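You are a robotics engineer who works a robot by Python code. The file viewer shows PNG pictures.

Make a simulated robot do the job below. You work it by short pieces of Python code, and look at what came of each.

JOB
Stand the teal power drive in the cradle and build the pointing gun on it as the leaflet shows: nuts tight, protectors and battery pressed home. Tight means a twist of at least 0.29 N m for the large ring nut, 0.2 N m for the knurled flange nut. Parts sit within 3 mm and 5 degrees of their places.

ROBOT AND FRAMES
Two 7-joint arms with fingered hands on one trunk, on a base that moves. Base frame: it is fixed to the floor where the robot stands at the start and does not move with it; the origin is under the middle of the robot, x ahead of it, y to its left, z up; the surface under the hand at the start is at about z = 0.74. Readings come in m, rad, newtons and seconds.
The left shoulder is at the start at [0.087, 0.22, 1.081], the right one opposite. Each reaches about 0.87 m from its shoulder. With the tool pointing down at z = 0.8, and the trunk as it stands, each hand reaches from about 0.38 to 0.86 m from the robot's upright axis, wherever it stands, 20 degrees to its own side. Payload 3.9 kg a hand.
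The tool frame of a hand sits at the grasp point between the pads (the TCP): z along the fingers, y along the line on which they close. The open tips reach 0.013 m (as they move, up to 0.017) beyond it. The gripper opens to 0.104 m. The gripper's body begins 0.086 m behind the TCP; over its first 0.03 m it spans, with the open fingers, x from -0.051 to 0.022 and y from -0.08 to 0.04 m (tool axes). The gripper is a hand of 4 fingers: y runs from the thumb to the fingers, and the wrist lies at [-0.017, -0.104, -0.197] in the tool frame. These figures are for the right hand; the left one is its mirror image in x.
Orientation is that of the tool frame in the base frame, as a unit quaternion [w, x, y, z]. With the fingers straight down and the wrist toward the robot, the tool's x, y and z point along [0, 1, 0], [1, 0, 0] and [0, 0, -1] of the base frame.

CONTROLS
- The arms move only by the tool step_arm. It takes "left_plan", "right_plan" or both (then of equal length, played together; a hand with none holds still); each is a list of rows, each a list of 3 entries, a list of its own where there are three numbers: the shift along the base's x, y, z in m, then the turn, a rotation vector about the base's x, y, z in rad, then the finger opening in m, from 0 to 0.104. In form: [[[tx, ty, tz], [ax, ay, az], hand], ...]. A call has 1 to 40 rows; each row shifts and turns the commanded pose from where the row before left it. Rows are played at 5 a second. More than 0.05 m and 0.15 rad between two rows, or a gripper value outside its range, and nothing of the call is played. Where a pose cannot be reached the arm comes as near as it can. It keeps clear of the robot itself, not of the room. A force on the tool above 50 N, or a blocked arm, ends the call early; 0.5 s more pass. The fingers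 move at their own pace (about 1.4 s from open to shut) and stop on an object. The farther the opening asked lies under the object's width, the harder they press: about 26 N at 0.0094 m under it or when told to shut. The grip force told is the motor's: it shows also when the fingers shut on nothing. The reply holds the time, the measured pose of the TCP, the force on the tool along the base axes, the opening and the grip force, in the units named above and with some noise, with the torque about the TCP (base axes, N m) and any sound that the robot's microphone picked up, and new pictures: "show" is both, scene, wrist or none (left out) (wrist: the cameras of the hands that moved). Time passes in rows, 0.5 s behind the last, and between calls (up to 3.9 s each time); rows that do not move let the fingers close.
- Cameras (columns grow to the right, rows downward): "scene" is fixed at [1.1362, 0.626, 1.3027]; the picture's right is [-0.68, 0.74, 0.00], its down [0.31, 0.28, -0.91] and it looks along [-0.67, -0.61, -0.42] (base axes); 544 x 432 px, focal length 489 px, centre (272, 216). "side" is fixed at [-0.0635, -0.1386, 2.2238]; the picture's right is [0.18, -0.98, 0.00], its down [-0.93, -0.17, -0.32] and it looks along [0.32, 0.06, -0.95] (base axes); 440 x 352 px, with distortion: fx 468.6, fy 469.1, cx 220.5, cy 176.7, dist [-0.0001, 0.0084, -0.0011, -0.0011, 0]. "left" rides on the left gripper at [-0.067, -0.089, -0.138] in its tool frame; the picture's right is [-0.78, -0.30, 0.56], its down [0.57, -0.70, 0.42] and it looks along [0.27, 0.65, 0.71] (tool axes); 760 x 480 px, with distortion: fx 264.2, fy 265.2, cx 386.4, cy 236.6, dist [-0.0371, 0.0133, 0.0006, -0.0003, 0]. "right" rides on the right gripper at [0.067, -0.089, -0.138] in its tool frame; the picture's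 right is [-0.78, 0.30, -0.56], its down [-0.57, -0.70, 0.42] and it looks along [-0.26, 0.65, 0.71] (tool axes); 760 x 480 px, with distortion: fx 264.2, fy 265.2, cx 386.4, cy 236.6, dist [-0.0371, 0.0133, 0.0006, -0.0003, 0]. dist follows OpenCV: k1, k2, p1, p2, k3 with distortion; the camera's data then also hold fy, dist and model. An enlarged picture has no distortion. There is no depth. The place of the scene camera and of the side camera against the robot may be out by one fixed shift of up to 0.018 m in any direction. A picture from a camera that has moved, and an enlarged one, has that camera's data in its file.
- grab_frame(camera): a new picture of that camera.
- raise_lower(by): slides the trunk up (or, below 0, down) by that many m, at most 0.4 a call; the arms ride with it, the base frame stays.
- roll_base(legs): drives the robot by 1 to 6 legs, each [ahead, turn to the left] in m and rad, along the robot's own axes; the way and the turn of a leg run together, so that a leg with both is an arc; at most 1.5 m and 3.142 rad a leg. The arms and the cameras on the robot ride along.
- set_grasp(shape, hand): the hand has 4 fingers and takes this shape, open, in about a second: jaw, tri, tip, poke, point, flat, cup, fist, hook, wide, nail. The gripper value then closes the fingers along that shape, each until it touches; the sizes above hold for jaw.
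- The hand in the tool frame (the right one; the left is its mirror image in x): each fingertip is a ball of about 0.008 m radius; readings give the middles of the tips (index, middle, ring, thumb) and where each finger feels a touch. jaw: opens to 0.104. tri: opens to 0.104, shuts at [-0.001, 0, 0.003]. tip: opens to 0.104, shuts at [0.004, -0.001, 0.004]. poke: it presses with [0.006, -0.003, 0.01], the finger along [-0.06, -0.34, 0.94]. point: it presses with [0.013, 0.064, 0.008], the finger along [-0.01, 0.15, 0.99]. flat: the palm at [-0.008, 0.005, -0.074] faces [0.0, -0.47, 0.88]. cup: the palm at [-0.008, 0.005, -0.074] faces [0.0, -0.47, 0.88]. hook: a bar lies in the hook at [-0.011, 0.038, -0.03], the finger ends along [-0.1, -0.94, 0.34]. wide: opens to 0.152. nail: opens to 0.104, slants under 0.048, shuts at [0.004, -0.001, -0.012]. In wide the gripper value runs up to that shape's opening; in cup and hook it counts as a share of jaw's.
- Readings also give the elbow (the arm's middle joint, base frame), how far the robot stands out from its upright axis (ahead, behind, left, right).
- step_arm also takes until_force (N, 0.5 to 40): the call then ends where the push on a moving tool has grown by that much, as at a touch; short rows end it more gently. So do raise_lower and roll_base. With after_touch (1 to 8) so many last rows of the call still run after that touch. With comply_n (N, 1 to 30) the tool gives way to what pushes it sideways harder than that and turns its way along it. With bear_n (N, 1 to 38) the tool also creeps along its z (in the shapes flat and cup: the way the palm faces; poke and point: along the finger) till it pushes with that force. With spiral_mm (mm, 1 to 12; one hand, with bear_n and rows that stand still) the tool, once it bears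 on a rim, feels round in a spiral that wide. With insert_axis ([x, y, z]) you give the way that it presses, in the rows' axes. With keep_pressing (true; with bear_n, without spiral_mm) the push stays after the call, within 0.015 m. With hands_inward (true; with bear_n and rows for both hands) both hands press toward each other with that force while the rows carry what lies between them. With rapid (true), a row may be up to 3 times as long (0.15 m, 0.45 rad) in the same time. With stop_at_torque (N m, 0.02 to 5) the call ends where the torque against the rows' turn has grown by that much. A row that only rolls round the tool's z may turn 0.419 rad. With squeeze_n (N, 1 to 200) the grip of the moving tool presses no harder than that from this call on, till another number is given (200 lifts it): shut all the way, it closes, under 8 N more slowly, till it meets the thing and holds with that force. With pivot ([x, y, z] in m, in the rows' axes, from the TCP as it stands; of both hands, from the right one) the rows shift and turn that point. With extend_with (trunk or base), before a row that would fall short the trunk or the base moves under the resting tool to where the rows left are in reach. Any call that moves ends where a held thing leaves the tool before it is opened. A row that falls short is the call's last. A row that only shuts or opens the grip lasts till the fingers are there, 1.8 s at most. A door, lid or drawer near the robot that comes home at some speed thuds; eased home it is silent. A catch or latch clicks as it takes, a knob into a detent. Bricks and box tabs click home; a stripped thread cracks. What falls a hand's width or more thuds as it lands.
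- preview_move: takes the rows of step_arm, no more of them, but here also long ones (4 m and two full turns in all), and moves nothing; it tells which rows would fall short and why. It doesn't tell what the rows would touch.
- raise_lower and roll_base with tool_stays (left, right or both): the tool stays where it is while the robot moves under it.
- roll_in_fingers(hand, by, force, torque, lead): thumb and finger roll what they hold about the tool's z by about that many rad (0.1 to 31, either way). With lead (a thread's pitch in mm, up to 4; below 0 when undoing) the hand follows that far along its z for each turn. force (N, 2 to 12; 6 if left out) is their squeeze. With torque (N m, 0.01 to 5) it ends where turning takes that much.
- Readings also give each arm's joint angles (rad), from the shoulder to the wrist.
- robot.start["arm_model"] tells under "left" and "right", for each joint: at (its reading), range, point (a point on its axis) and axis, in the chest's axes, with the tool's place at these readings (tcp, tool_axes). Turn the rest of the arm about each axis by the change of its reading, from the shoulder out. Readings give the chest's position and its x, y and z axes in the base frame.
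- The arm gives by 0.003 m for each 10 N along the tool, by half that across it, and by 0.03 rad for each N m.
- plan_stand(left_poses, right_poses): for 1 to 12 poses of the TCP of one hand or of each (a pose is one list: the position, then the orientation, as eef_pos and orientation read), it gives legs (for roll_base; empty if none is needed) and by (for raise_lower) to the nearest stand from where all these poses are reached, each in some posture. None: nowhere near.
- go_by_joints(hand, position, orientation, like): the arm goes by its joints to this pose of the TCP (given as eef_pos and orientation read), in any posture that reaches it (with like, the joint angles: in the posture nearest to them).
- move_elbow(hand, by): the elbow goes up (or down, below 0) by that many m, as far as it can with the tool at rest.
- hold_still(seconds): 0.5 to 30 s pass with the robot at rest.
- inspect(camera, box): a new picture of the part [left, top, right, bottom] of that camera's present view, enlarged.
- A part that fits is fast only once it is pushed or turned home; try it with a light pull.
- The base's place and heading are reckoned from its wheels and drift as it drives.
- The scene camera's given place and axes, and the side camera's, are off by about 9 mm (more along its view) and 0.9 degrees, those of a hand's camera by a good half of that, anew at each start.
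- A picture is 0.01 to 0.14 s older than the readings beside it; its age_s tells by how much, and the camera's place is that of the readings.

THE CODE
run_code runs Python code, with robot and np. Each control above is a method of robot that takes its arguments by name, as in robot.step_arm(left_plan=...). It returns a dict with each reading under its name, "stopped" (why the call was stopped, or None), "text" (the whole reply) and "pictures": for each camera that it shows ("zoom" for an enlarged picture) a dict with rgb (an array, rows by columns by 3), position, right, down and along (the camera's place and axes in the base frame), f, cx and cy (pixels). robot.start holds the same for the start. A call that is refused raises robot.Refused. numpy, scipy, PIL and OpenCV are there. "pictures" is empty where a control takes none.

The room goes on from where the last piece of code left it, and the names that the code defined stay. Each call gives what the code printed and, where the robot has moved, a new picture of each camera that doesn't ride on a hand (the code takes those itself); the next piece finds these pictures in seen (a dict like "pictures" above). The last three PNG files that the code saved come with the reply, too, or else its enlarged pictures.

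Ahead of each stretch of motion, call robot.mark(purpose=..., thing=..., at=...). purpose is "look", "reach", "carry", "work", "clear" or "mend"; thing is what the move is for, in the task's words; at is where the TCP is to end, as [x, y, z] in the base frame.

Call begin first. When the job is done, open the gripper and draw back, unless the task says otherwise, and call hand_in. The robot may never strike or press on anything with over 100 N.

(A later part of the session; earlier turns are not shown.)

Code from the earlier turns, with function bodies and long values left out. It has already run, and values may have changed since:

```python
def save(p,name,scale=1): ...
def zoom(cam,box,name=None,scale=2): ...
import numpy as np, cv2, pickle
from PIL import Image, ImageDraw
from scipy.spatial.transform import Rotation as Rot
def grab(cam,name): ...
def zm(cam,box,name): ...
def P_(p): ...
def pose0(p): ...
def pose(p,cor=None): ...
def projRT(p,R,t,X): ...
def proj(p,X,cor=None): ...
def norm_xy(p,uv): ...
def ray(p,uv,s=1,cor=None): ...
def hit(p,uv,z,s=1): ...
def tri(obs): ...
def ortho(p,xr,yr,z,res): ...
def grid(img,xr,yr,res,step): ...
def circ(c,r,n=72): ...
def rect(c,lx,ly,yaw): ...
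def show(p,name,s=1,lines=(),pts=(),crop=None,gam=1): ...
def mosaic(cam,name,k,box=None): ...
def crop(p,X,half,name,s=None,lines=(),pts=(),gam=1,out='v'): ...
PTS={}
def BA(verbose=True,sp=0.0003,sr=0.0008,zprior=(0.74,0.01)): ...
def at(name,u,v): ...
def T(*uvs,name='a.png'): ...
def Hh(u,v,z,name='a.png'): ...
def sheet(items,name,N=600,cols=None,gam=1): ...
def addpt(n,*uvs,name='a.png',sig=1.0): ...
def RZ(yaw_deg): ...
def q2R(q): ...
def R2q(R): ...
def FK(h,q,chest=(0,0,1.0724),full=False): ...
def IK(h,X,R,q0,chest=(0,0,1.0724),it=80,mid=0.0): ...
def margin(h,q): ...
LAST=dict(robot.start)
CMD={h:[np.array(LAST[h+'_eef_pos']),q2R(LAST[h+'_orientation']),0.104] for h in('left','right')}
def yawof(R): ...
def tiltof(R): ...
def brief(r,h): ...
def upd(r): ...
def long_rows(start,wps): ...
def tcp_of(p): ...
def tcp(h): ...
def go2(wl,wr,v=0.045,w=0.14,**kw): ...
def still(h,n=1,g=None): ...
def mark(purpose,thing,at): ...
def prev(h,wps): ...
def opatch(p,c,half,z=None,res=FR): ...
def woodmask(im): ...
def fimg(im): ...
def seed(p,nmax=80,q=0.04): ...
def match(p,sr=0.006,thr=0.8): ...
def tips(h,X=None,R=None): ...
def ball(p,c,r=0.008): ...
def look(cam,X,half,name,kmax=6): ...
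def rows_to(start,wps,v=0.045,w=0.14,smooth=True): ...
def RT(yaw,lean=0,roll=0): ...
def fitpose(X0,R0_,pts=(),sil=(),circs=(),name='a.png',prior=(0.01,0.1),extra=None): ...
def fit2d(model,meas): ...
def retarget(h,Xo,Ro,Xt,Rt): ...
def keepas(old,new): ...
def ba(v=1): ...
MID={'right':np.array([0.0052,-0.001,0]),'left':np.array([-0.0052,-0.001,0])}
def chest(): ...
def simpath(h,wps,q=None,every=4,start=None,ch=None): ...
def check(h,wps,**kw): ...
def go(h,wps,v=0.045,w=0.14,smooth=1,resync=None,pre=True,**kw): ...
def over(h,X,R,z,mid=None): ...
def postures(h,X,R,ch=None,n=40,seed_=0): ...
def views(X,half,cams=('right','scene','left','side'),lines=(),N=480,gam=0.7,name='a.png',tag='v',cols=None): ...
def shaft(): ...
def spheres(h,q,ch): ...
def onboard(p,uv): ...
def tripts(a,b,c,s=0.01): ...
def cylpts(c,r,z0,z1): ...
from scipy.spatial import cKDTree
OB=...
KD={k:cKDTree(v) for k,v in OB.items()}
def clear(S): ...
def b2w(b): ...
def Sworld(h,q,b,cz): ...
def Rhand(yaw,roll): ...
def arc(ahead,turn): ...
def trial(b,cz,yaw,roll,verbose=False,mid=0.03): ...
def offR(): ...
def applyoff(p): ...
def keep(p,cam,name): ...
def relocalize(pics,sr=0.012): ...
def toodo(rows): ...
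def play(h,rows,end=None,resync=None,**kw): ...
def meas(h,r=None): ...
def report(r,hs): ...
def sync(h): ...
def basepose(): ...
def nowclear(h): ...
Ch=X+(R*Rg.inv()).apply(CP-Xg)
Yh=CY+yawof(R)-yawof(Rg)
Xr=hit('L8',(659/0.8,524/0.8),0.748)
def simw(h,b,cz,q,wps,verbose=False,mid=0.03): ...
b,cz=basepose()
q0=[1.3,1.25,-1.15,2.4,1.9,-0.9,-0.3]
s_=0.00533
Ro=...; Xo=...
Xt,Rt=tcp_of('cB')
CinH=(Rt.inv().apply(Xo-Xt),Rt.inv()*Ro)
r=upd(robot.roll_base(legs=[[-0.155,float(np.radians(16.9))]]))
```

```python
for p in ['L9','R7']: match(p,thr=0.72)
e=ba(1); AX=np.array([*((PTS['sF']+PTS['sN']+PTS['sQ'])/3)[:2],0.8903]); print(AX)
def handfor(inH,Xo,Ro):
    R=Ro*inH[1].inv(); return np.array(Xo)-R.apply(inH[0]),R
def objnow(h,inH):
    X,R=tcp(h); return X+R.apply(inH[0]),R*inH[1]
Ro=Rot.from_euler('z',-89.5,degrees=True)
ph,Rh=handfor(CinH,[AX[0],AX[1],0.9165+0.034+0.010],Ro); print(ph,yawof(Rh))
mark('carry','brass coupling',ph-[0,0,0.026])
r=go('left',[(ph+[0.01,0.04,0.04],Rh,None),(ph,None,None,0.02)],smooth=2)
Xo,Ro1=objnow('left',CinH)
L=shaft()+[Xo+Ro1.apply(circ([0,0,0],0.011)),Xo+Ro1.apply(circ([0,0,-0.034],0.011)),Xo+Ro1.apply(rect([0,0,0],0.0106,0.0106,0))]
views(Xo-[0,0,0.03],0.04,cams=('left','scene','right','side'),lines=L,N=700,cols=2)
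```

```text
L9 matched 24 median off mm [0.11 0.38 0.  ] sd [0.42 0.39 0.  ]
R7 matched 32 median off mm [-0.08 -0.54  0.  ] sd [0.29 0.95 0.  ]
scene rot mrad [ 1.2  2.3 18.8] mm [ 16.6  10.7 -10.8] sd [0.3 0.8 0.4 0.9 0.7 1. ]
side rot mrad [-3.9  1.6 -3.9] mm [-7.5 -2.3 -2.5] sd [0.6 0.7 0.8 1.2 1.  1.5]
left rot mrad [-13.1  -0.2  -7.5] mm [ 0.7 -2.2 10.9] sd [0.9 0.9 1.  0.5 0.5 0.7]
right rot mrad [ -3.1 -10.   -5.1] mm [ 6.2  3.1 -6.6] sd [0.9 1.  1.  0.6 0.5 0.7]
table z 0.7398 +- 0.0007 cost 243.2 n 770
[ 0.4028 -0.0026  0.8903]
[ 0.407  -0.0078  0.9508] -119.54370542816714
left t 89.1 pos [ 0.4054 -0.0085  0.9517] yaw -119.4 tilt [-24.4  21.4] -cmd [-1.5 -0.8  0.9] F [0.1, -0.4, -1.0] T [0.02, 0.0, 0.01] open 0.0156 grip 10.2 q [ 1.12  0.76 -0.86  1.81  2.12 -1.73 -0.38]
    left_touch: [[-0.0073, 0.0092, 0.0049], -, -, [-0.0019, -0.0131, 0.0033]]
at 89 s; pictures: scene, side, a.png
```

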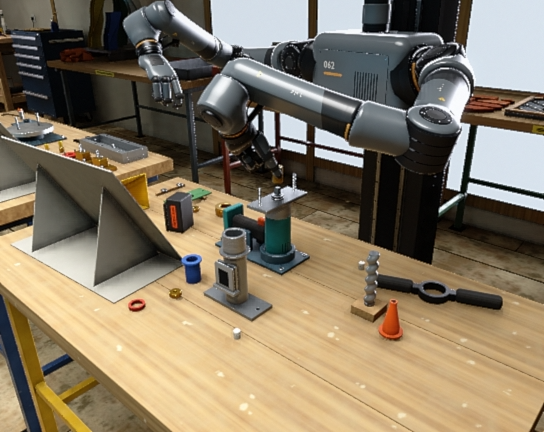

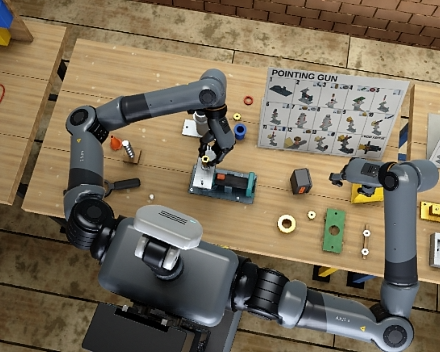

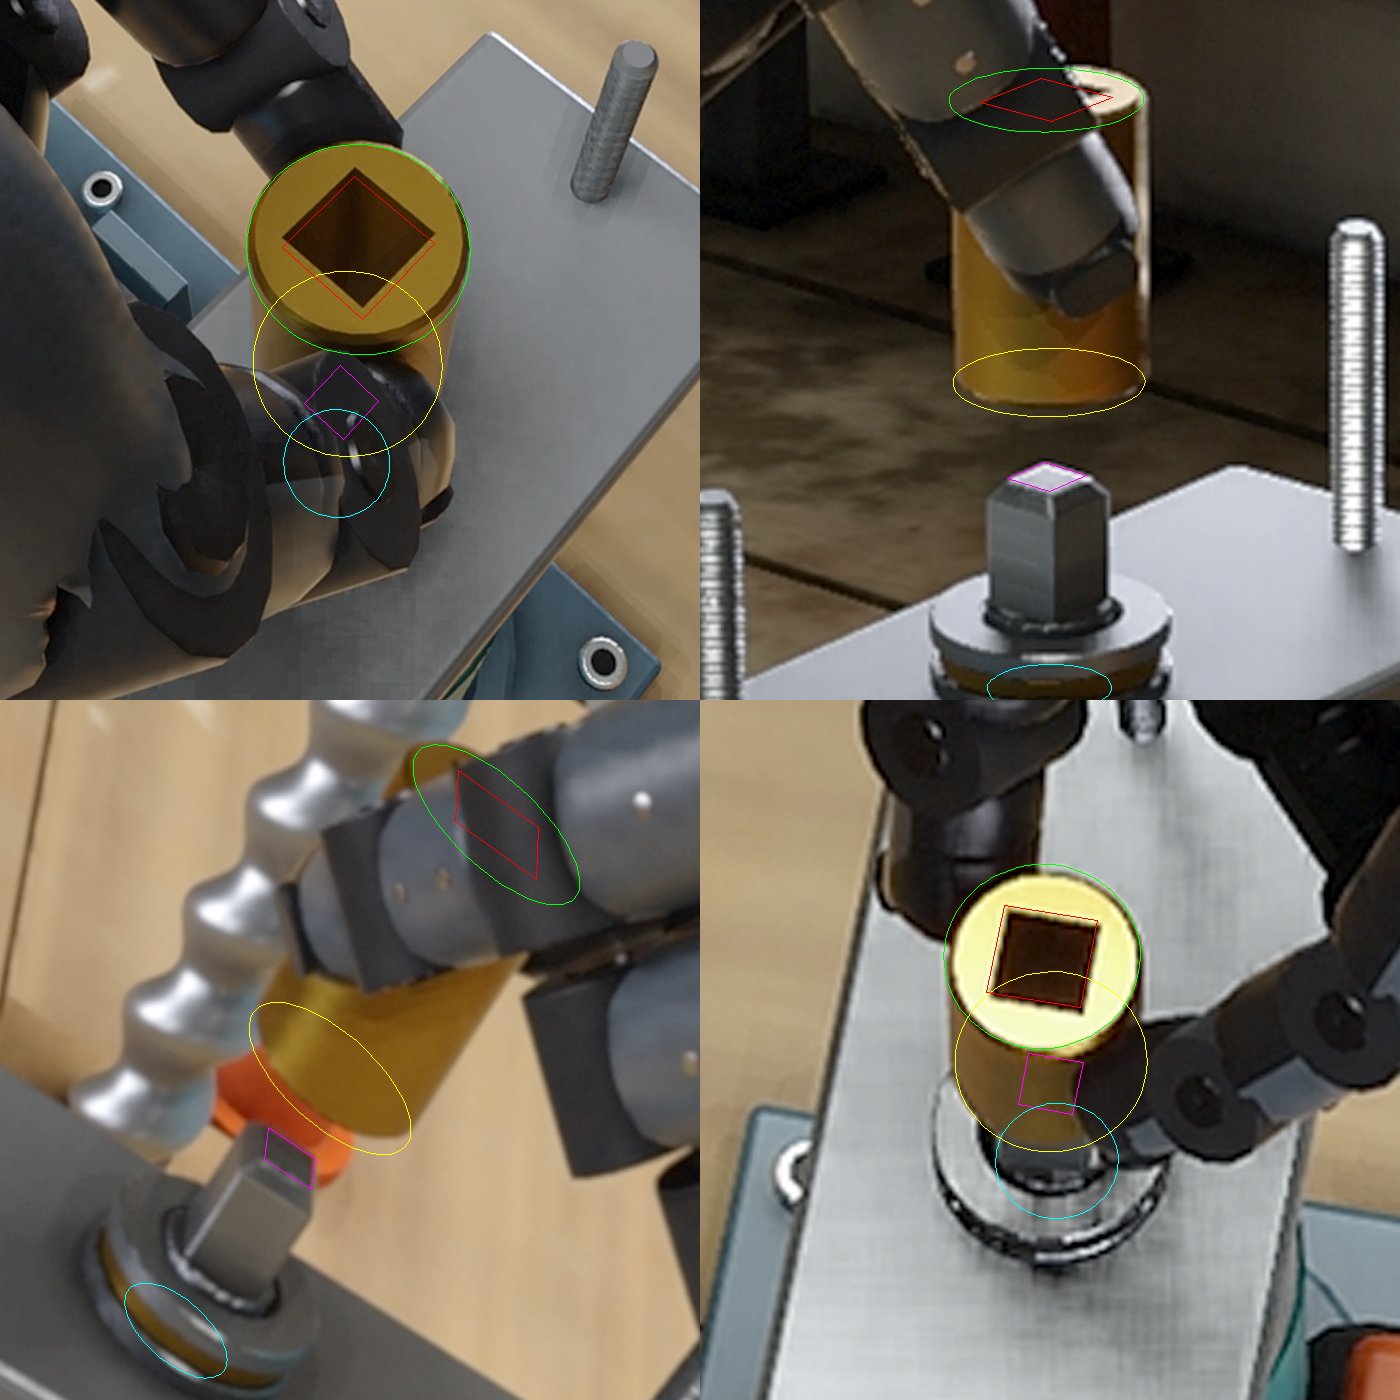

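```python
Xf,Rf=fitpose(Xo,Ro1,pts=[((s_,s_,0),(1084,1012)),((s_,-s_,0),(1098,924))][:0]+[((0,0,0),(1046,961)),((0,0,0),(358,237))],sil=[(0.011,(952,230)),(0.011,(955,370)),(0.011,(1148,110)),(0.011,(1149,365)),(0.011,(950,1030))],circs=[(-0.034,0.0102,(1052,404))],prior=(0.005,0.1))
Bf=Xf+Rf.apply([0,0,-0.034]); print(Bf,Bf-AX)
d=AX-Bf; p=CMD['left'][0]+[d[0],d[1],0]
r=go('left',[(p-[0,0,0.006],None,None,0.004),(p-[0,0,0.033],None,None,0.003)],smooth=0,until_force=6,pre=False)
Xo,Ro1=objnow('left',CinH); print(Xo)
L=[circ(AX+[0,0,0.044],0.011),circ(AX+[0,0,0.010],0.011)]
views(AX+[0,0,0.025],0.035,cams=('left','scene','right'),lines=L,N=520)
```

```text
fit [ 0.4008 -0.0036  0.9625] tilt xy deg [-1.23 -1.34] yaw -89.71 err [0.1 0.3] [0.1 0.1 0.3 0.1 0.  0.1]
[ 0.4016 -0.0028  0.9285] [-0.0012 -0.0002  0.0382]
left t 91.9 pos [ 0.4075 -0.008   0.9246] yaw -119.5 tilt [-24.4  21.4] -cmd [-0.6 -0.4  6.8] F [-0.1, 0.2, -0.1] T [0.0, 0.03, -0.01] open 0.0157 grip 10.0 q [ 1.08  0.75 -0.9   1.8   2.07 -1.7  -0.42]
    left_touch: [[-0.007, 0.0084, 0.0051], -, -, [-0.0014, -0.0128, 0.003]] | stopped in row 11 (left hand): the force on the tool changed by as much as was asked
[ 0.404  -0.0021  0.9346]
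at 92 s; pictures: scene, side, a.png
```

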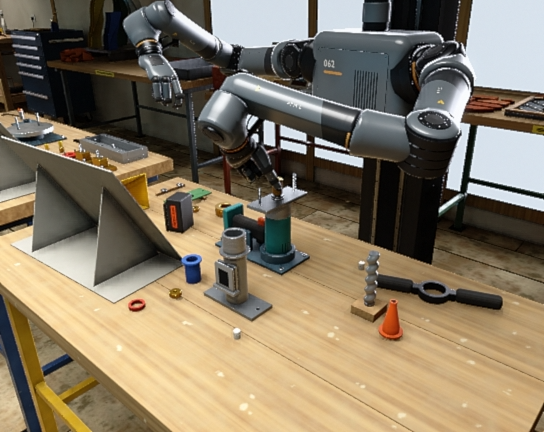

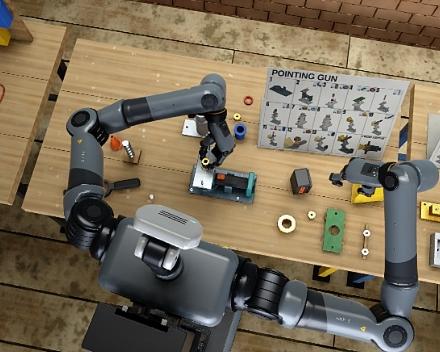

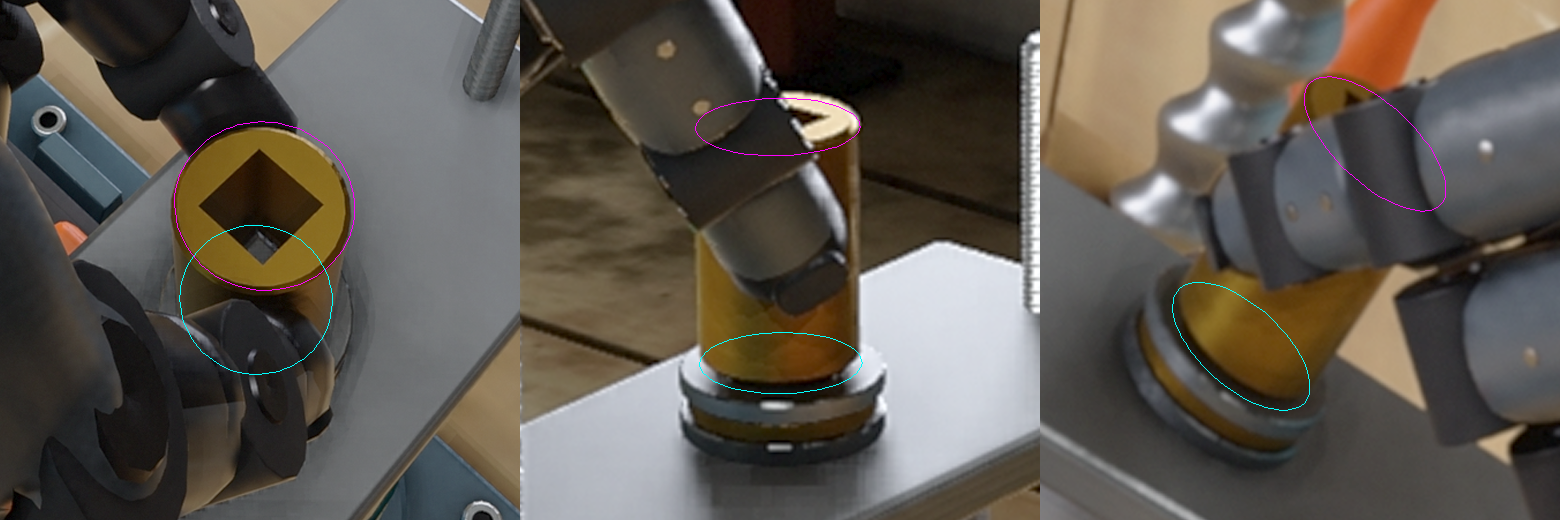

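```python
mark('clear','brass coupling',CMD['left'][0]+[0.02,0.0,0.06])
r=play('left',still('left',1,0.042))
Rr=RZ(-58); Xr=np.array([0.7237,-0.0885,0.748])
p=CMD['left'][0]
wps=[(p+[0.018,-0.005,0.055],None,None,0.03),([0.56,-0.02,1.0],RZ(-75),None),(over('left',Xr,Rr,0.92)+[-0.015,0.01,0],Rr,None)]
OB['drive']=np.vstack([cylpts(AX+[s,0,0],0.028,0.87,0.936) for s in(-0.05,0,0.05)]); KD['drive']=cKDTree(OB['drive'])
b,cz=basepose(); print(simw('left',b,cz,LAST['left_joint angles'],wps[1:]+[(over('left',Xr,Rr,0.85),None,None),(over('left',Xr,Rr,0.736),None,None)]))
mark('reach','red seal ring',over('left',Xr,Rr,0.736))
assert check('left',wps+[(over('left',Xr,Rr,0.734),None,None)])
r=go('left',wps,smooth=2,pre=False); print(nowclear('left'))
r=upd(robot.set_grasp(shape='nail',hand='left')); CMD['left'][2]=0.104
b,cz=basepose(); print(simw('left',b,cz,LAST['left_joint angles'],[(over('left',Xr,Rr,0.85),None,None),(over('left',Xr,Rr,0.736),None,None)],verbose=True))
views(Xr,0.03,cams=('left','scene'),lines=[circ(Xr,0.016)],N=400)
```

```text
left t 93.3 pos [ 0.4075 -0.0082  0.9245] yaw -119.5 tilt [-24.4  21.4] -cmd [-0.  -0.2 -0.1] F [0.0, -0.5, -0.2] T [0.01, 0.0, 0.03] open 0.0414 grip 0.0 q [ 1.08  0.75 -0.9   1.8   2.07 -1.7  -0.42]
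    left_mean force: [-0.07, 0.19, 0.08]
(0.0, array([ 1.15,  0.26, -1.09,  0.7 ,  1.4 , -0.74, -0.38]), {'board': 0.016, 'housing': 0.031, 'stator': 0.066, 'drive': 0.009, 'rotor': 0.126, 'table': 0.006})
left t 97.0 pos [ 0.7122 -0.0763  0.9195] yaw -57.8 tilt [-0.4 -0. ] -cmd [-1.5  0.3 -0.5] F [-0.7, -0.6, 0.2] T [0.02, 0.01, 0.01] open 0.0418 grip 0.1 q [ 1.25  0.59 -1.    1.26  1.34 -1.03 -0.03]
{'board': 0.022, 'housing': 0.108, 'stator': 0.168, 'drive': 0.148, 'rotor': 0.163, 'table': 0.19}
[ 0.72  -0.082  0.885] [ 1.22  0.53 -1.02  1.16  1.33 -0.98 -0.08] 0.0 {'board': 0.034, 'housing': 0.104, 'stator': 0.142, 'drive': 0.125, 'rotor': 0.151, 'table': 0.155}
[ 0.729 -0.087  0.85 ] [ 1.21  0.46 -1.03  1.04  1.33 -0.92 -0.15] 0.0 {'board': 0.049, 'housing': 0.1, 'stator': 0.121, 'drive': 0.103, 'rotor': 0.142, 'table': 0.12}
[ 0.729 -0.087  0.812] [ 1.17  0.41 -1.05  0.97  1.32 -0.87 -0.2 ] 0.0 {'board': 0.061, 'housing': 0.073, 'stator': 0.099, 'drive': 0.079, 'rotor': 0.13, 'table': 0.082}
[ 0.729 -0.087  0.774] [ 1.15  0.35 -1.06  0.86  1.33 -0.81 -0.27] 0.0 {'board': 0.06, 'housing': 0.056, 'stator': 0.087, 'drive': 0.056, 'rotor': 0.123, 'table': 0.044}
[ 0.729 -0.087  0.736] [ 1.14  0.25 -1.05  0.69  1.37 -0.76 -0.38] 0.0 {'board': 0.049, 'housing': 0.032, 'stator': 0.067, 'drive': 0.036, 'rotor': 0.125, 'table': 0.006}
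(0.0, array([ 1.14,  0.25, -1.05,  0.69,  1.37, -0.76, -0.38]), {'board': 0.034, 'housing': 0.032, 'stator': 0.067, 'drive': 0.036, 'rotor': 0.123, 'table': 0.006})
at 98 s; pictures: scene, side, a.png
```

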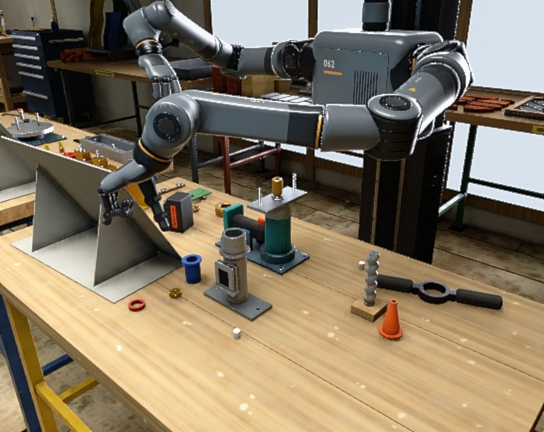

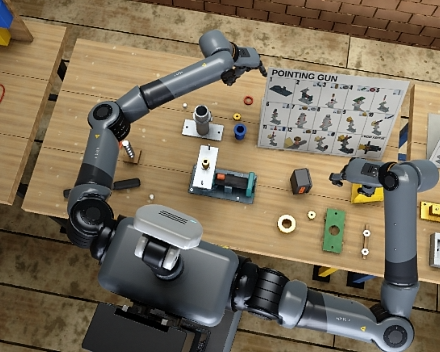

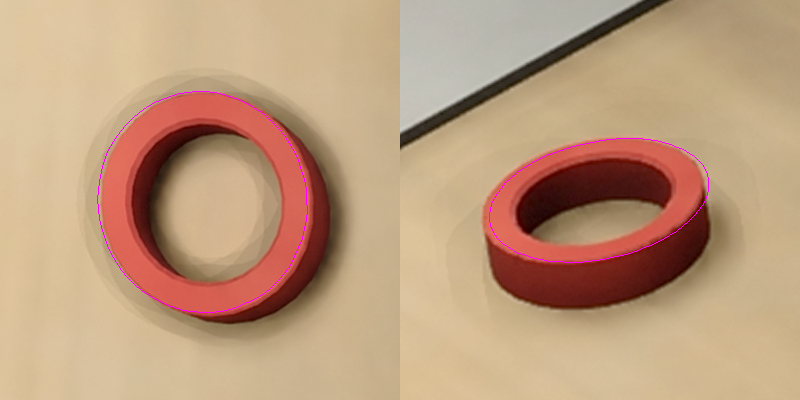

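```python
Xr,e_=T((207,202),(594,201)); print(Xr,e_)
Xr[2]=0.748
r=go('left',[(over('left',Xr,Rr,0.84),Rr,0.043,0.03),(over('left',Xr,Rr,0.753),None,None,0.025)],smooth=2,pre=False)
print(nowclear('left'),r['left_fingertips']); tl=tips('left'); print((tl[0]+tl[3])/2)
look('left',Xr,0.04,'vleft'); look('scene',Xr,0.04,'vscene')
sheet([('vleft',Xr,0.04,[circ(Xr,0.016)]+[ball('vleft',tl[i]) for i in(0,3)]),('vscene',Xr,0.05,[circ(Xr,0.016)]+[ball('vscene',tl[i]) for i in(0,3)])],'a.png',N=520,gam=0.7)
```

```text
[ 0.7236 -0.089   0.7473] [0.8 0.8]
left t 100.2 pos [ 0.7272 -0.0879  0.7528] yaw -57.7 tilt [-0.3 -0.1] -cmd [-1.3 -0.8 -0.2] F [0.7, 0.2, 0.3] T [-0.01, 0.02, -0.05] open 0.0427 grip 0.0 q [ 1.13  0.3  -1.04  0.8   1.32 -0.79 -0.3 ]
{'board': 0.054, 'housing': 0.041, 'stator': 0.081, 'drive': 0.042, 'rotor': 0.119, 'table': 0.023} [[-0.0104, 0.0276, -0.0125], [0.0109, -0.0028, -0.0457], [0.03, -0.0069, -0.0533], [-0.0006, -0.0303, -0.0131]]
[ 0.7227 -0.0888  0.7655]
at 100 s; pictures: scene, side, a.png
```

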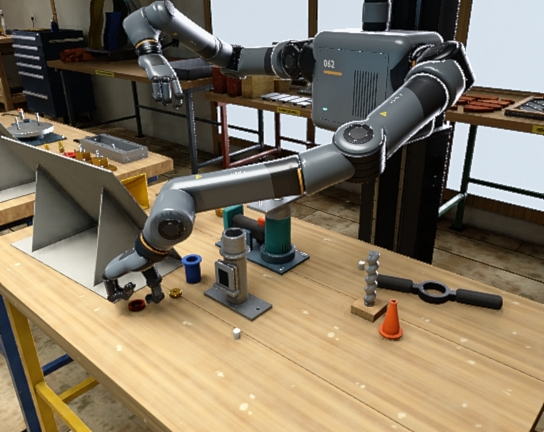

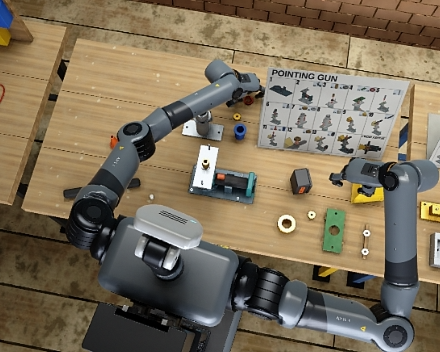

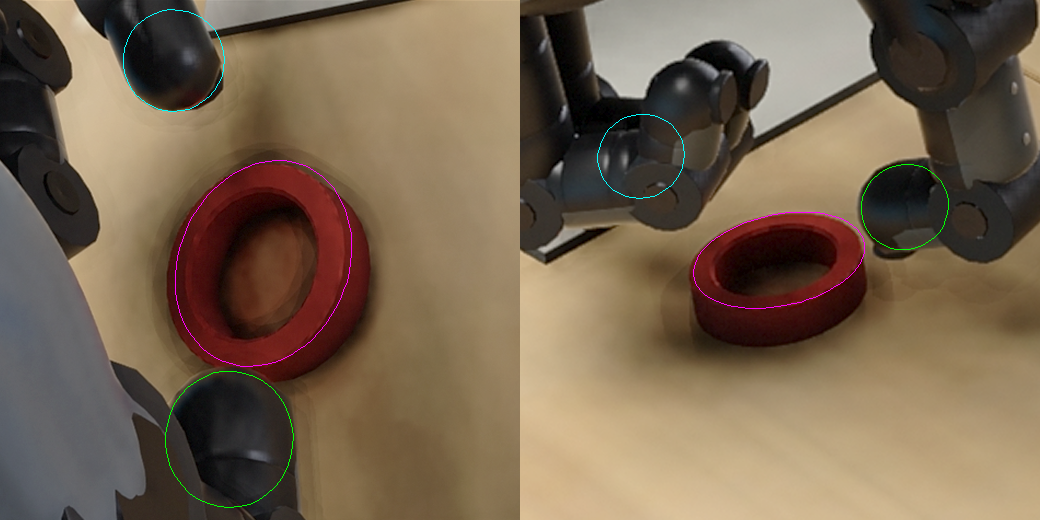

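```python
def nailpick(h,Xobj,pic,g,zs=0.74,sq=5):
    X,R=tcp_of(pic); d=(np.array(Xobj)-(X+R.apply(MID[h]))); d[2]=0; print('offset mm',(d*1e3).round(1))
    p=CMD[h][0]+d*0.9
    r=go(h,[([p[0],p[1],zs+0.003],None,g,0.006),([p[0],p[1],zs-0.009],None,None,0.003)],smooth=0,until_force=3,pre=False)
    r=play(h,still(h,2,0.0),squeeze_n=sq,bear_n=3)
    return r
a=Hh(259,265,0.748); print(a)
r=nailpick('left',a,'vleft',0.042)
Rp=RZ(-120); MR_=np.array([-0.0047,-0.001,0])
mark('carry','red seal ring',over('left',AX,Rp,0.895,MR_))
p=CMD['left'][0]
r=go('left',[(p+[0,0,0.024],None,None,0.008)],smooth=0,pre=False)
X,R=tcp('left'); Xh=X+R.apply([-0.0047,-0.001,-0.012])
views(Xh,0.03,cams=('left','scene'),lines=[circ(Xh,0.016)],N=480)
```

```text
[ 0.7236 -0.0882  0.748 ]
offset mm [0.5 0.8 0. ]
left t 102.0 pos [ 0.7278 -0.0858  0.7368] yaw -57.8 tilt [-0.2 -0.1] -cmd [-1.1  0.5  5.8] F [-0.3, -0.9, 1.3] T [-0.07, 0.0, 0.0] open 0.0414 grip 0.1 q [ 1.13  0.26 -1.04  0.71  1.34 -0.76 -0.37]
    left_touch: [[-0.0137, 0.0235, -0.003], -, -, -] | stopped in row 6 (left hand): the force on the tool changed by as much as was asked
left t 103.8 pos [ 0.7277 -0.0866  0.7349] yaw -57.8 tilt [-0.3 -0.2] -cmd [-0.2 -0.8 -2. ] F [-1.2, 0.6, 2.1] T [-0.02, -0.01, 0.0] open 0.0286 grip 4.6 q [ 1.13  0.25 -1.03  0.7   1.35 -0.76 -0.37]
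    left_mean force: [0.32, -0.4, 3.41] | left_touch: [[-0.008, 0.016, -0.0097], -, -, [-0.0021, -0.0166, -0.0128]]
left t 104.8 pos [ 0.7272 -0.0853  0.7585] yaw -57.8 tilt [-0.2 -0. ] -cmd [-0.5  1.3 -0.3] F [-0.1, 0.8, -0.1] T [0.0, -0.01, 0.0] open 0.0279 grip 4.8 q [ 1.12  0.31 -1.03  0.82  1.31 -0.8  -0.29]
    left_touch: [[-0.0073, 0.0145, -0.0122], -, -, [-0.0019, -0.0167, -0.013]]
at 105 s; pictures: scene, side, a.png
```

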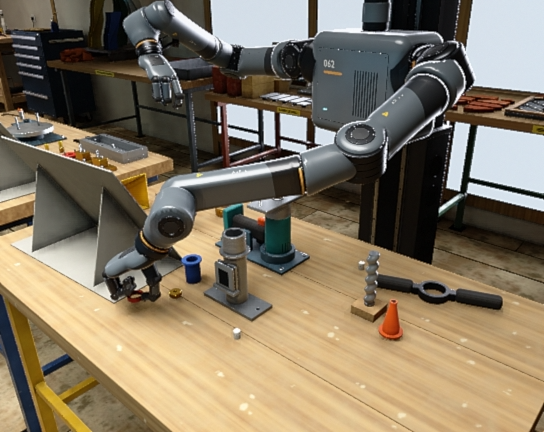

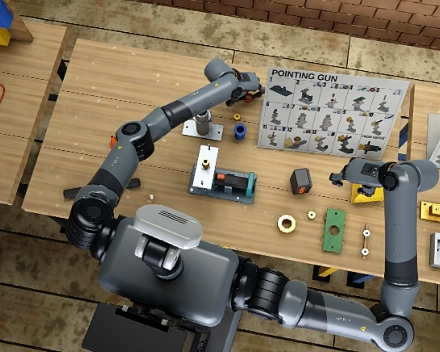

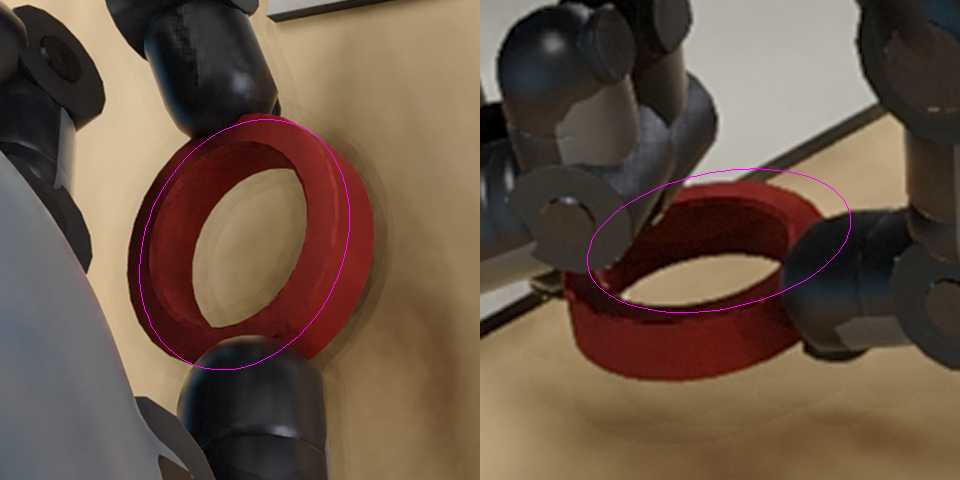

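```python
MR_=np.array([-0.0035,-0.001,0]); p=CMD['left'][0]
wps=[([0.727,-0.084,0.86],None,None,0.035),([0.70,-0.05,0.95],None,None),([0.55,0.0,1.0],RZ(-95),None),(over('left',AX,Rp,0.975,MR_)+[0.01,0,0],Rp,None),(over('left',AX,Rp,0.94,MR_),None,None,0.02)]
b,cz=basepose(); print(simw('left',b,cz,LAST['left_joint angles'],wps[:4]))
r=go('left',wps,smooth=2)
X,R=tcp('left'); Xh=X+R.apply([-0.0035,-0.001,-0.012])
L=[circ(Xh,0.016),circ(Xh-[0,0,0.008],0.016),circ(AX+[0,0,0.044],0.011)]
views(Xh-[0,0,0.012],0.03,cams=('left','scene','right','side'),lines=L,N=600,cols=2)
```

```text
(0.0, array([ 0.97,  1.05, -0.68,  2.22,  1.95, -1.37, -0.65]), {'board': 0.034, 'housing': 0.062, 'stator': 0.09, 'drive': 0.05, 'rotor': 0.121, 'table': 0.062})
left t 109.0 pos [ 0.4053 -0.0041  0.9391] yaw -120.0 tilt [0.1 0.1] -cmd [-0.1  1.2 -0.9] F [0.2, 0.2, -0.2] T [0.01, 0.0, -0.03] open 0.0276 grip 5.1 q [ 0.85  1.01 -0.69  2.27  1.83 -1.36 -0.65]
    left_touch: [[-0.0076, 0.015, -0.0118], -, -, [-0.0023, -0.0163, -0.0133]]
at 109 s; pictures: scene, side, a.png
```

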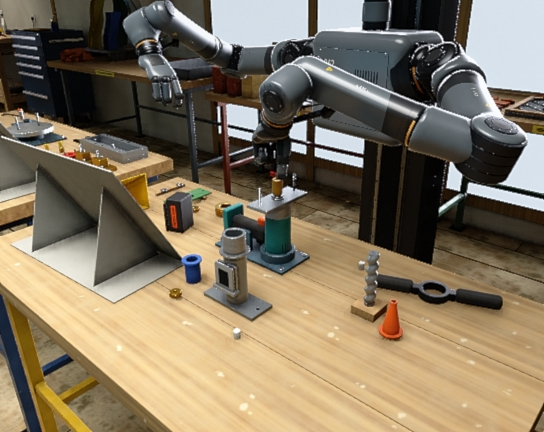

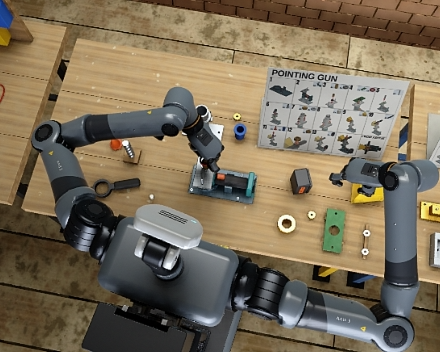

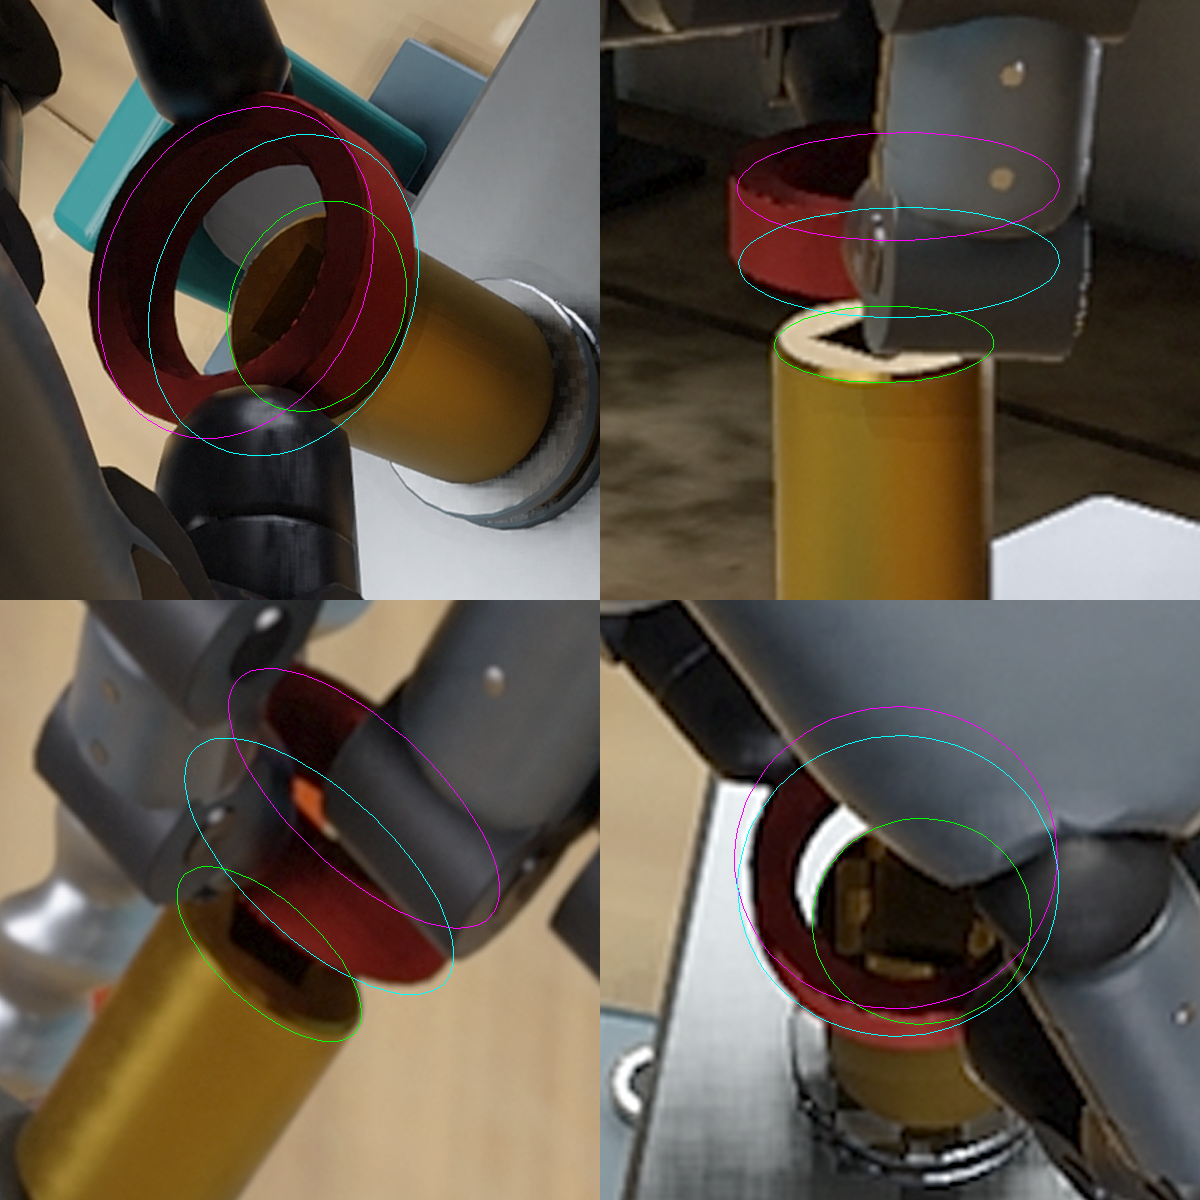

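```python
Xf,Rf=fitpose(Xh,Rot.identity(),sil=[(0.016,(729,200)),(0.016,(729,250))],
 circs=[(0,0.016,q) for q in [(90,290),(120,185),(260,92),(150,415),(800,125),(800,194),(752,870),(900,1012)]]+[(-0.008,0.016,q) for q in [(415,255),(400,330),(370,385),(800,299),(900,1050),(400,983)]]+[(-0.008,0.0114,q) for q in [(160,310),(200,205),(290,165),(797,885)]],prior=(0.005,0.1))
Bf=Xf+Rf.apply([0,0,-0.008]); print(Bf,Bf-AX)
Xc2,Rc_=fitpose(AX+[0,0,0.044],Rot.identity(),sil=[(0.011,(773,400)),(0.011,(993,400)),(0.011,(777,590)),(0.011,(992,560)),(0.011,(100,1015)),(0.011,(270,1140)),(0.011,(480,285)),(0.011,(400,457)),(0.011,(830,1060))],circs=[(-0.0005,0.011,q) for q in [(229,320),(880,384),(330,1040),(817,900)]],prior=(0.003,0.01))
```

```text
fit [ 0.402  -0.0015  0.952 ] tilt xy deg [-2.66  5.15] yaw 0.32 err [] [ 0.4 -0.   0.5  0.5  0.3  0.3  0.   2.1  0.7  0.6  0.1  0.1  0.3  0.4  0.7  0.1  0.8  0.3  0.2  0.5]
[ 0.4024 -0.0022  0.944 ] [-0.0004  0.0004  0.0537]
fit [ 0.4029 -0.0027  0.9347] tilt xy deg [-0.44  0.23] yaw -0.01 err [] [ 0.2 -0.  -0.1 -0.1 -0.1 -1.2 -0.6 -0.  -0.1  0.2  0.   0.2  0.1]
at 109 s; pictures: none, as the robot has not moved
```

```python
Rt_=Rot.from_rotvec(Rf.as_rotvec()*[0.35,0.35,1])
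p1,R1=retarget('left',Bf,Rf,[AX[0],AX[1],0.939],Rt_)
r=go('left',[(p1,R1,None,0.003),(p1-[0,0,0.043],None,None,0.003)],smooth=0,until_force=3.5,pre=False)
X,R=tcp('left'); Xh=X+R.apply([-0.0035,-0.001,-0.012]); print(Xh)
views(AX+[0,0,0.028],0.035,cams=('left','scene','right'),lines=[circ(AX+[0,0,0.017],0.016)],N=520)
```

```text
left t 112.5 pos [ 0.4059 -0.0059  0.9017] yaw -120.1 tilt [-1.6  3.5] -cmd [ 0.3 -0.5 10. ] F [-0.2, 1.5, -0.1] T [0.0, 0.03, 0.01] open 0.0277 grip 4.7 q [ 0.84  0.96 -0.78  2.22  1.76 -1.37 -0.65]
    left_touch: [[-0.0063, 0.0154, -0.0123], [0.0028, 0.0011, -0.0335], -, [-0.0044, -0.0172, -0.0128]] | stopped in row 15 (left hand): the force on the tool changed by as much as was asked
[ 0.4034 -0.0039  0.9138]
at 112 s; pictures: scene, side, a.png
```

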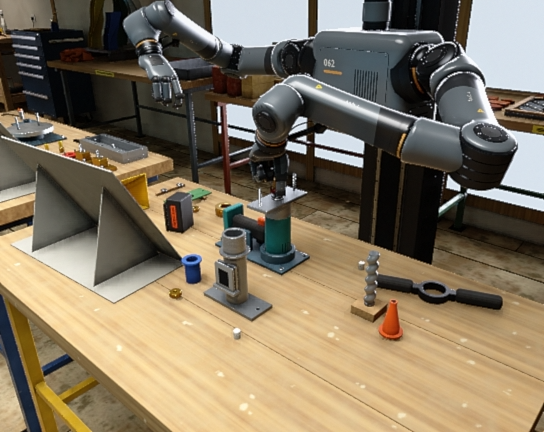

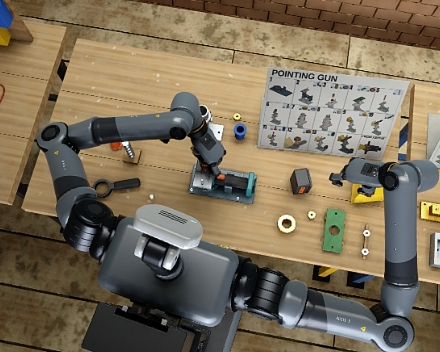

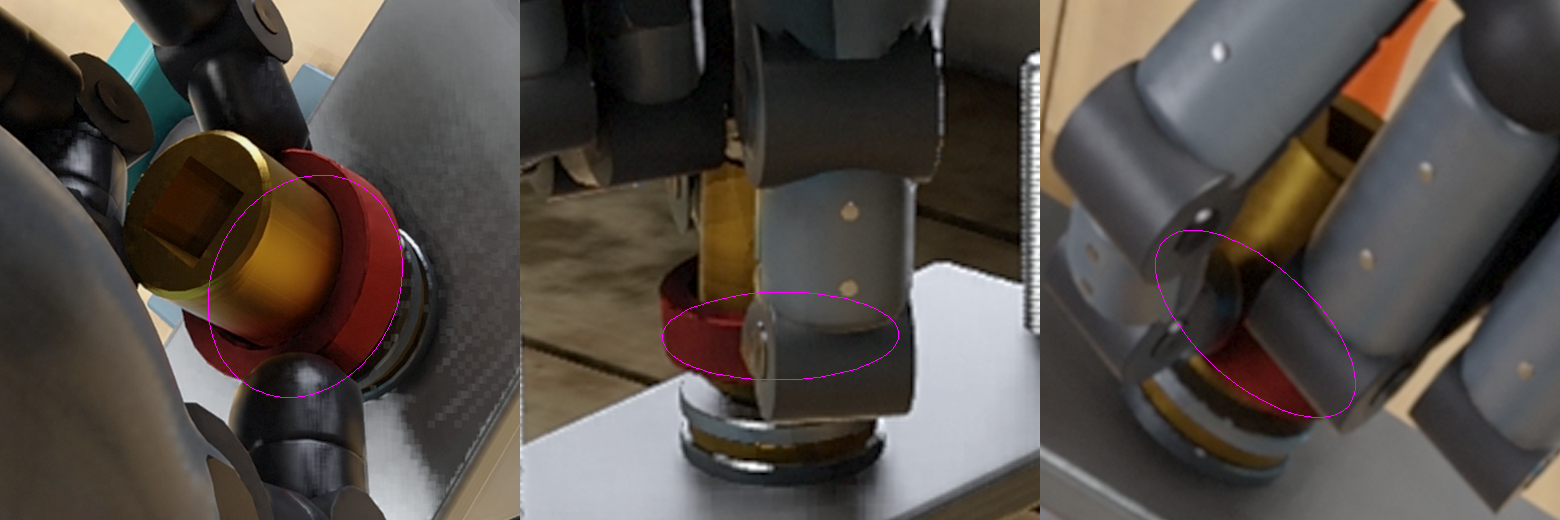

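```python
mark('clear','red seal ring',[0.44,0.265,0.95])
p=CMD['left'][0]
r=play('left',[[[0,0,0.001],[0,0,0],0.04],[[0.001,-0.0005,0.003],[0,0,0],0.04],[[0.001,-0.0005,0.003],[0,0,0],0.04]])
p=CMD['left'][0]
r=go('left',[(p+[0.002,0,0.06],None,None,0.025),([0.43,0.14,0.985],RZ(-100),None),([0.44,0.265,0.95],RZ(-90),None)],smooth=2)
views(AX+[0,0,0.022],0.03,cams=('left','scene','right'),lines=[circ(AX+[0,0,0.017],0.016)],N=480)
mosaic('right','R8',3,[0,120,400,480]); mosaic('side','sideM4',6,[270,190,400,270])
Xk=np.array([0.316,-0.43,0.753])
sheet([('sideM4',Xk,0.085),('sceneM',Xk,0.085),('R8',Xk,0.085)],'b.png',N=640,gam=0.8)
```

```text
left t 113.5 pos [ 0.4077 -0.0056  0.9082] yaw -120.1 tilt [-1.5  3.5] -cmd [-0.2  1.3 -0.5] F [-0.2, -0.3, 1.1] T [0.01, 0.06, -0.01] open 0.039 grip 0.1 q [ 0.86  0.96 -0.77  2.21  1.78 -1.38 -0.65]
left t 116.6 pos [0.4386 0.2663 0.9511] yaw -89.9 tilt [ 0.4 -0.1] -cmd [-1.4  1.3  1.1] F [-0.2, -0.6, -0.3] T [0.02, -0.01, 0.02] open 0.0398 grip 0.0 q [-0.38  1.5   0.51  2.21  2.14 -1.32 -0.95]
at 117 s; pictures: scene, side, a.png, b.png
```

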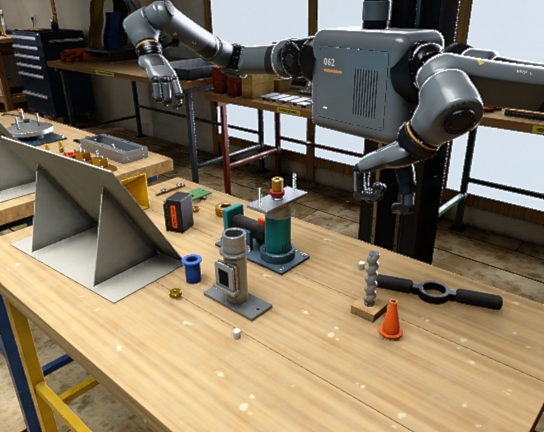

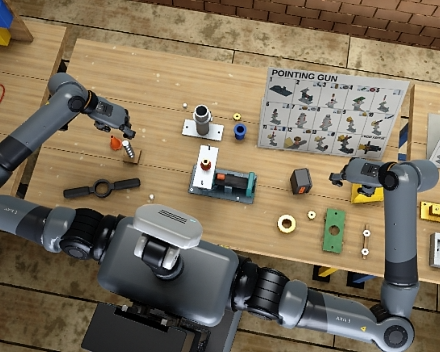

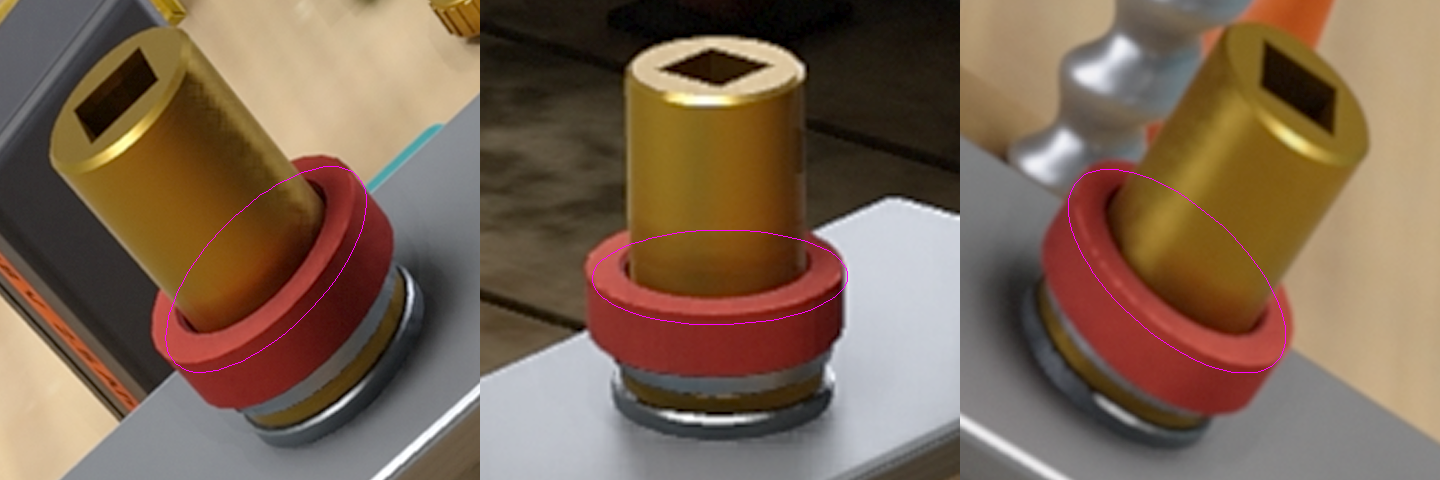

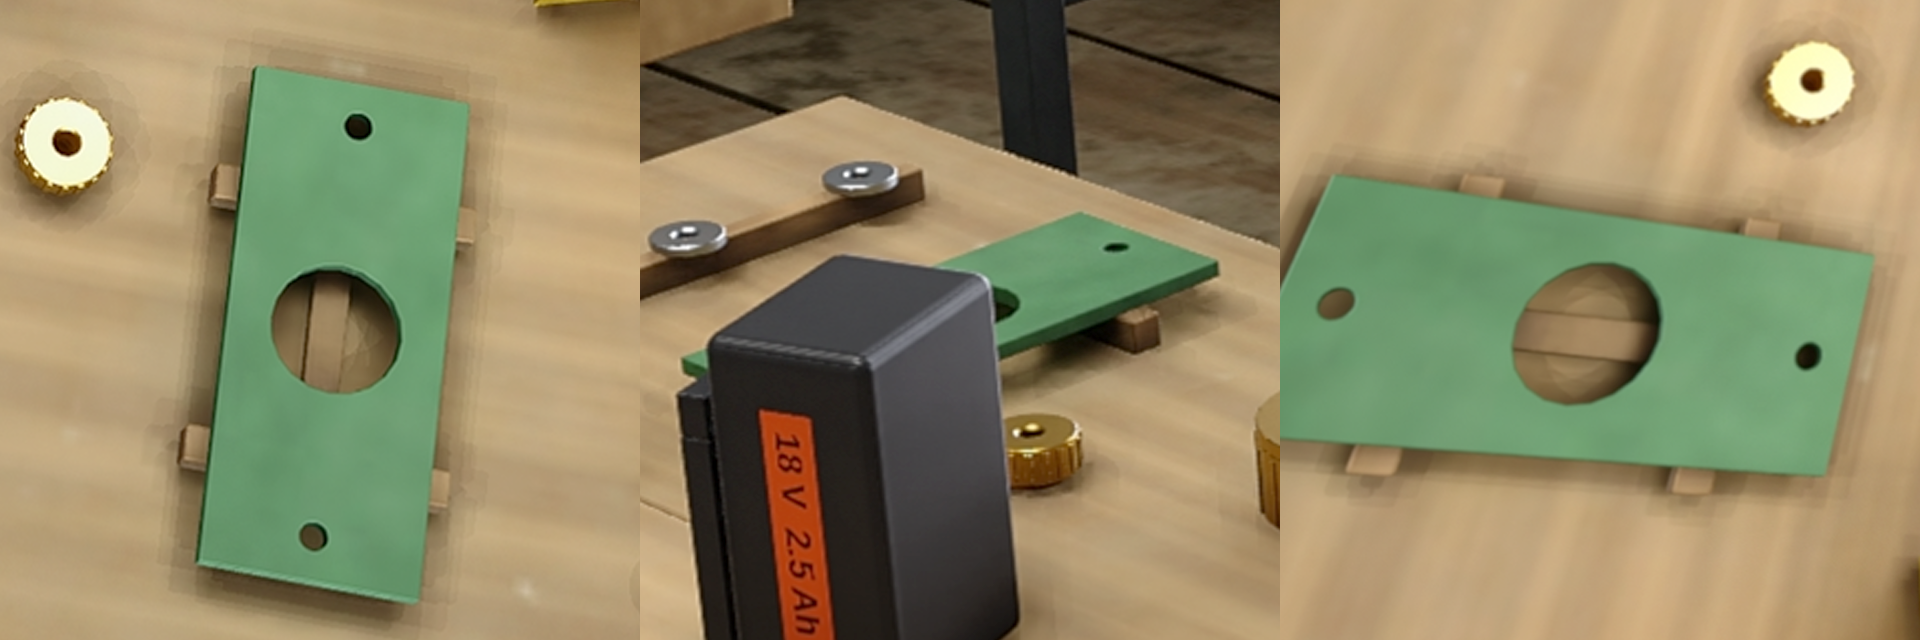

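```python
n='b.png'
h1=T((358,126),(1808,356),name=n); h2=T((313,537),(1116,247),(1336,303),name=n); print(h1,h2)
for q in [((255,66),(1873,256),(682,357)),((469,103),(1825,476)),((197,561),(1218,263),(1334,175)),((416,599),(1080,211))]: print(T(*q,name=n))
print('thick',(275-263)/640*0.17/np.cos(np.radians(22)))
print('hole r',np.linalg.norm(Hh(271,329,0.754,n)-Hh(401,329,0.754,n))/2,np.linalg.norm(Hh(344,126,0.754,n)-Hh(372,126,0.754,n))/2)
print('battens',T((226,165),(1757,221),name=n),T((195,426),(1482,176),(1149,313),name=n))
GK=(h1[0]+h2[0])/2; GY=np.degrees(np.arctan2(*(h1[0]-h2[0])[[1,0]])); print(GK,GY)
print('studs',PTS['sF'],PTS['sN'],np.degrees(np.arctan2(*(PTS['sF']-PTS['sN'])[[1,0]])))
```

```text
(array([ 0.3696, -0.4334,  0.7573]), array([0.2, 0.2])) (array([ 0.258 , -0.4337,  0.7551]), array([0.6, 0.2, 0.5]))
(array([ 0.3882, -0.4123,  0.7668]), array([13.2, 10.8, 23.8]))
(array([ 0.3817, -0.4621,  0.7569]), array([0.4, 0.4]))
(array([ 0.2464, -0.405 ,  0.7541]), array([0.5, 0.4, 0.4]))
(array([ 0.2464, -0.4624,  0.755 ]), array([0.2, 0.2]))
thick 0.0034378294922847974
hole r 0.01725696441676284 0.0037608571733691617
battens (array([ 0.3489, -0.4   ,  0.7603]), array([2.6, 2.6])) (array([ 0.279 , -0.3992,  0.7523]), array([3. , 1.5, 1.9]))
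[ 0.3138 -0.4336  0.7562] 0.18134473272689444
studs [ 0.4588 -0.0021  0.9314] [ 0.3468 -0.003   0.9317] 0.4705996157774619
at 117 s; pictures: none, as the robot has not moved
```

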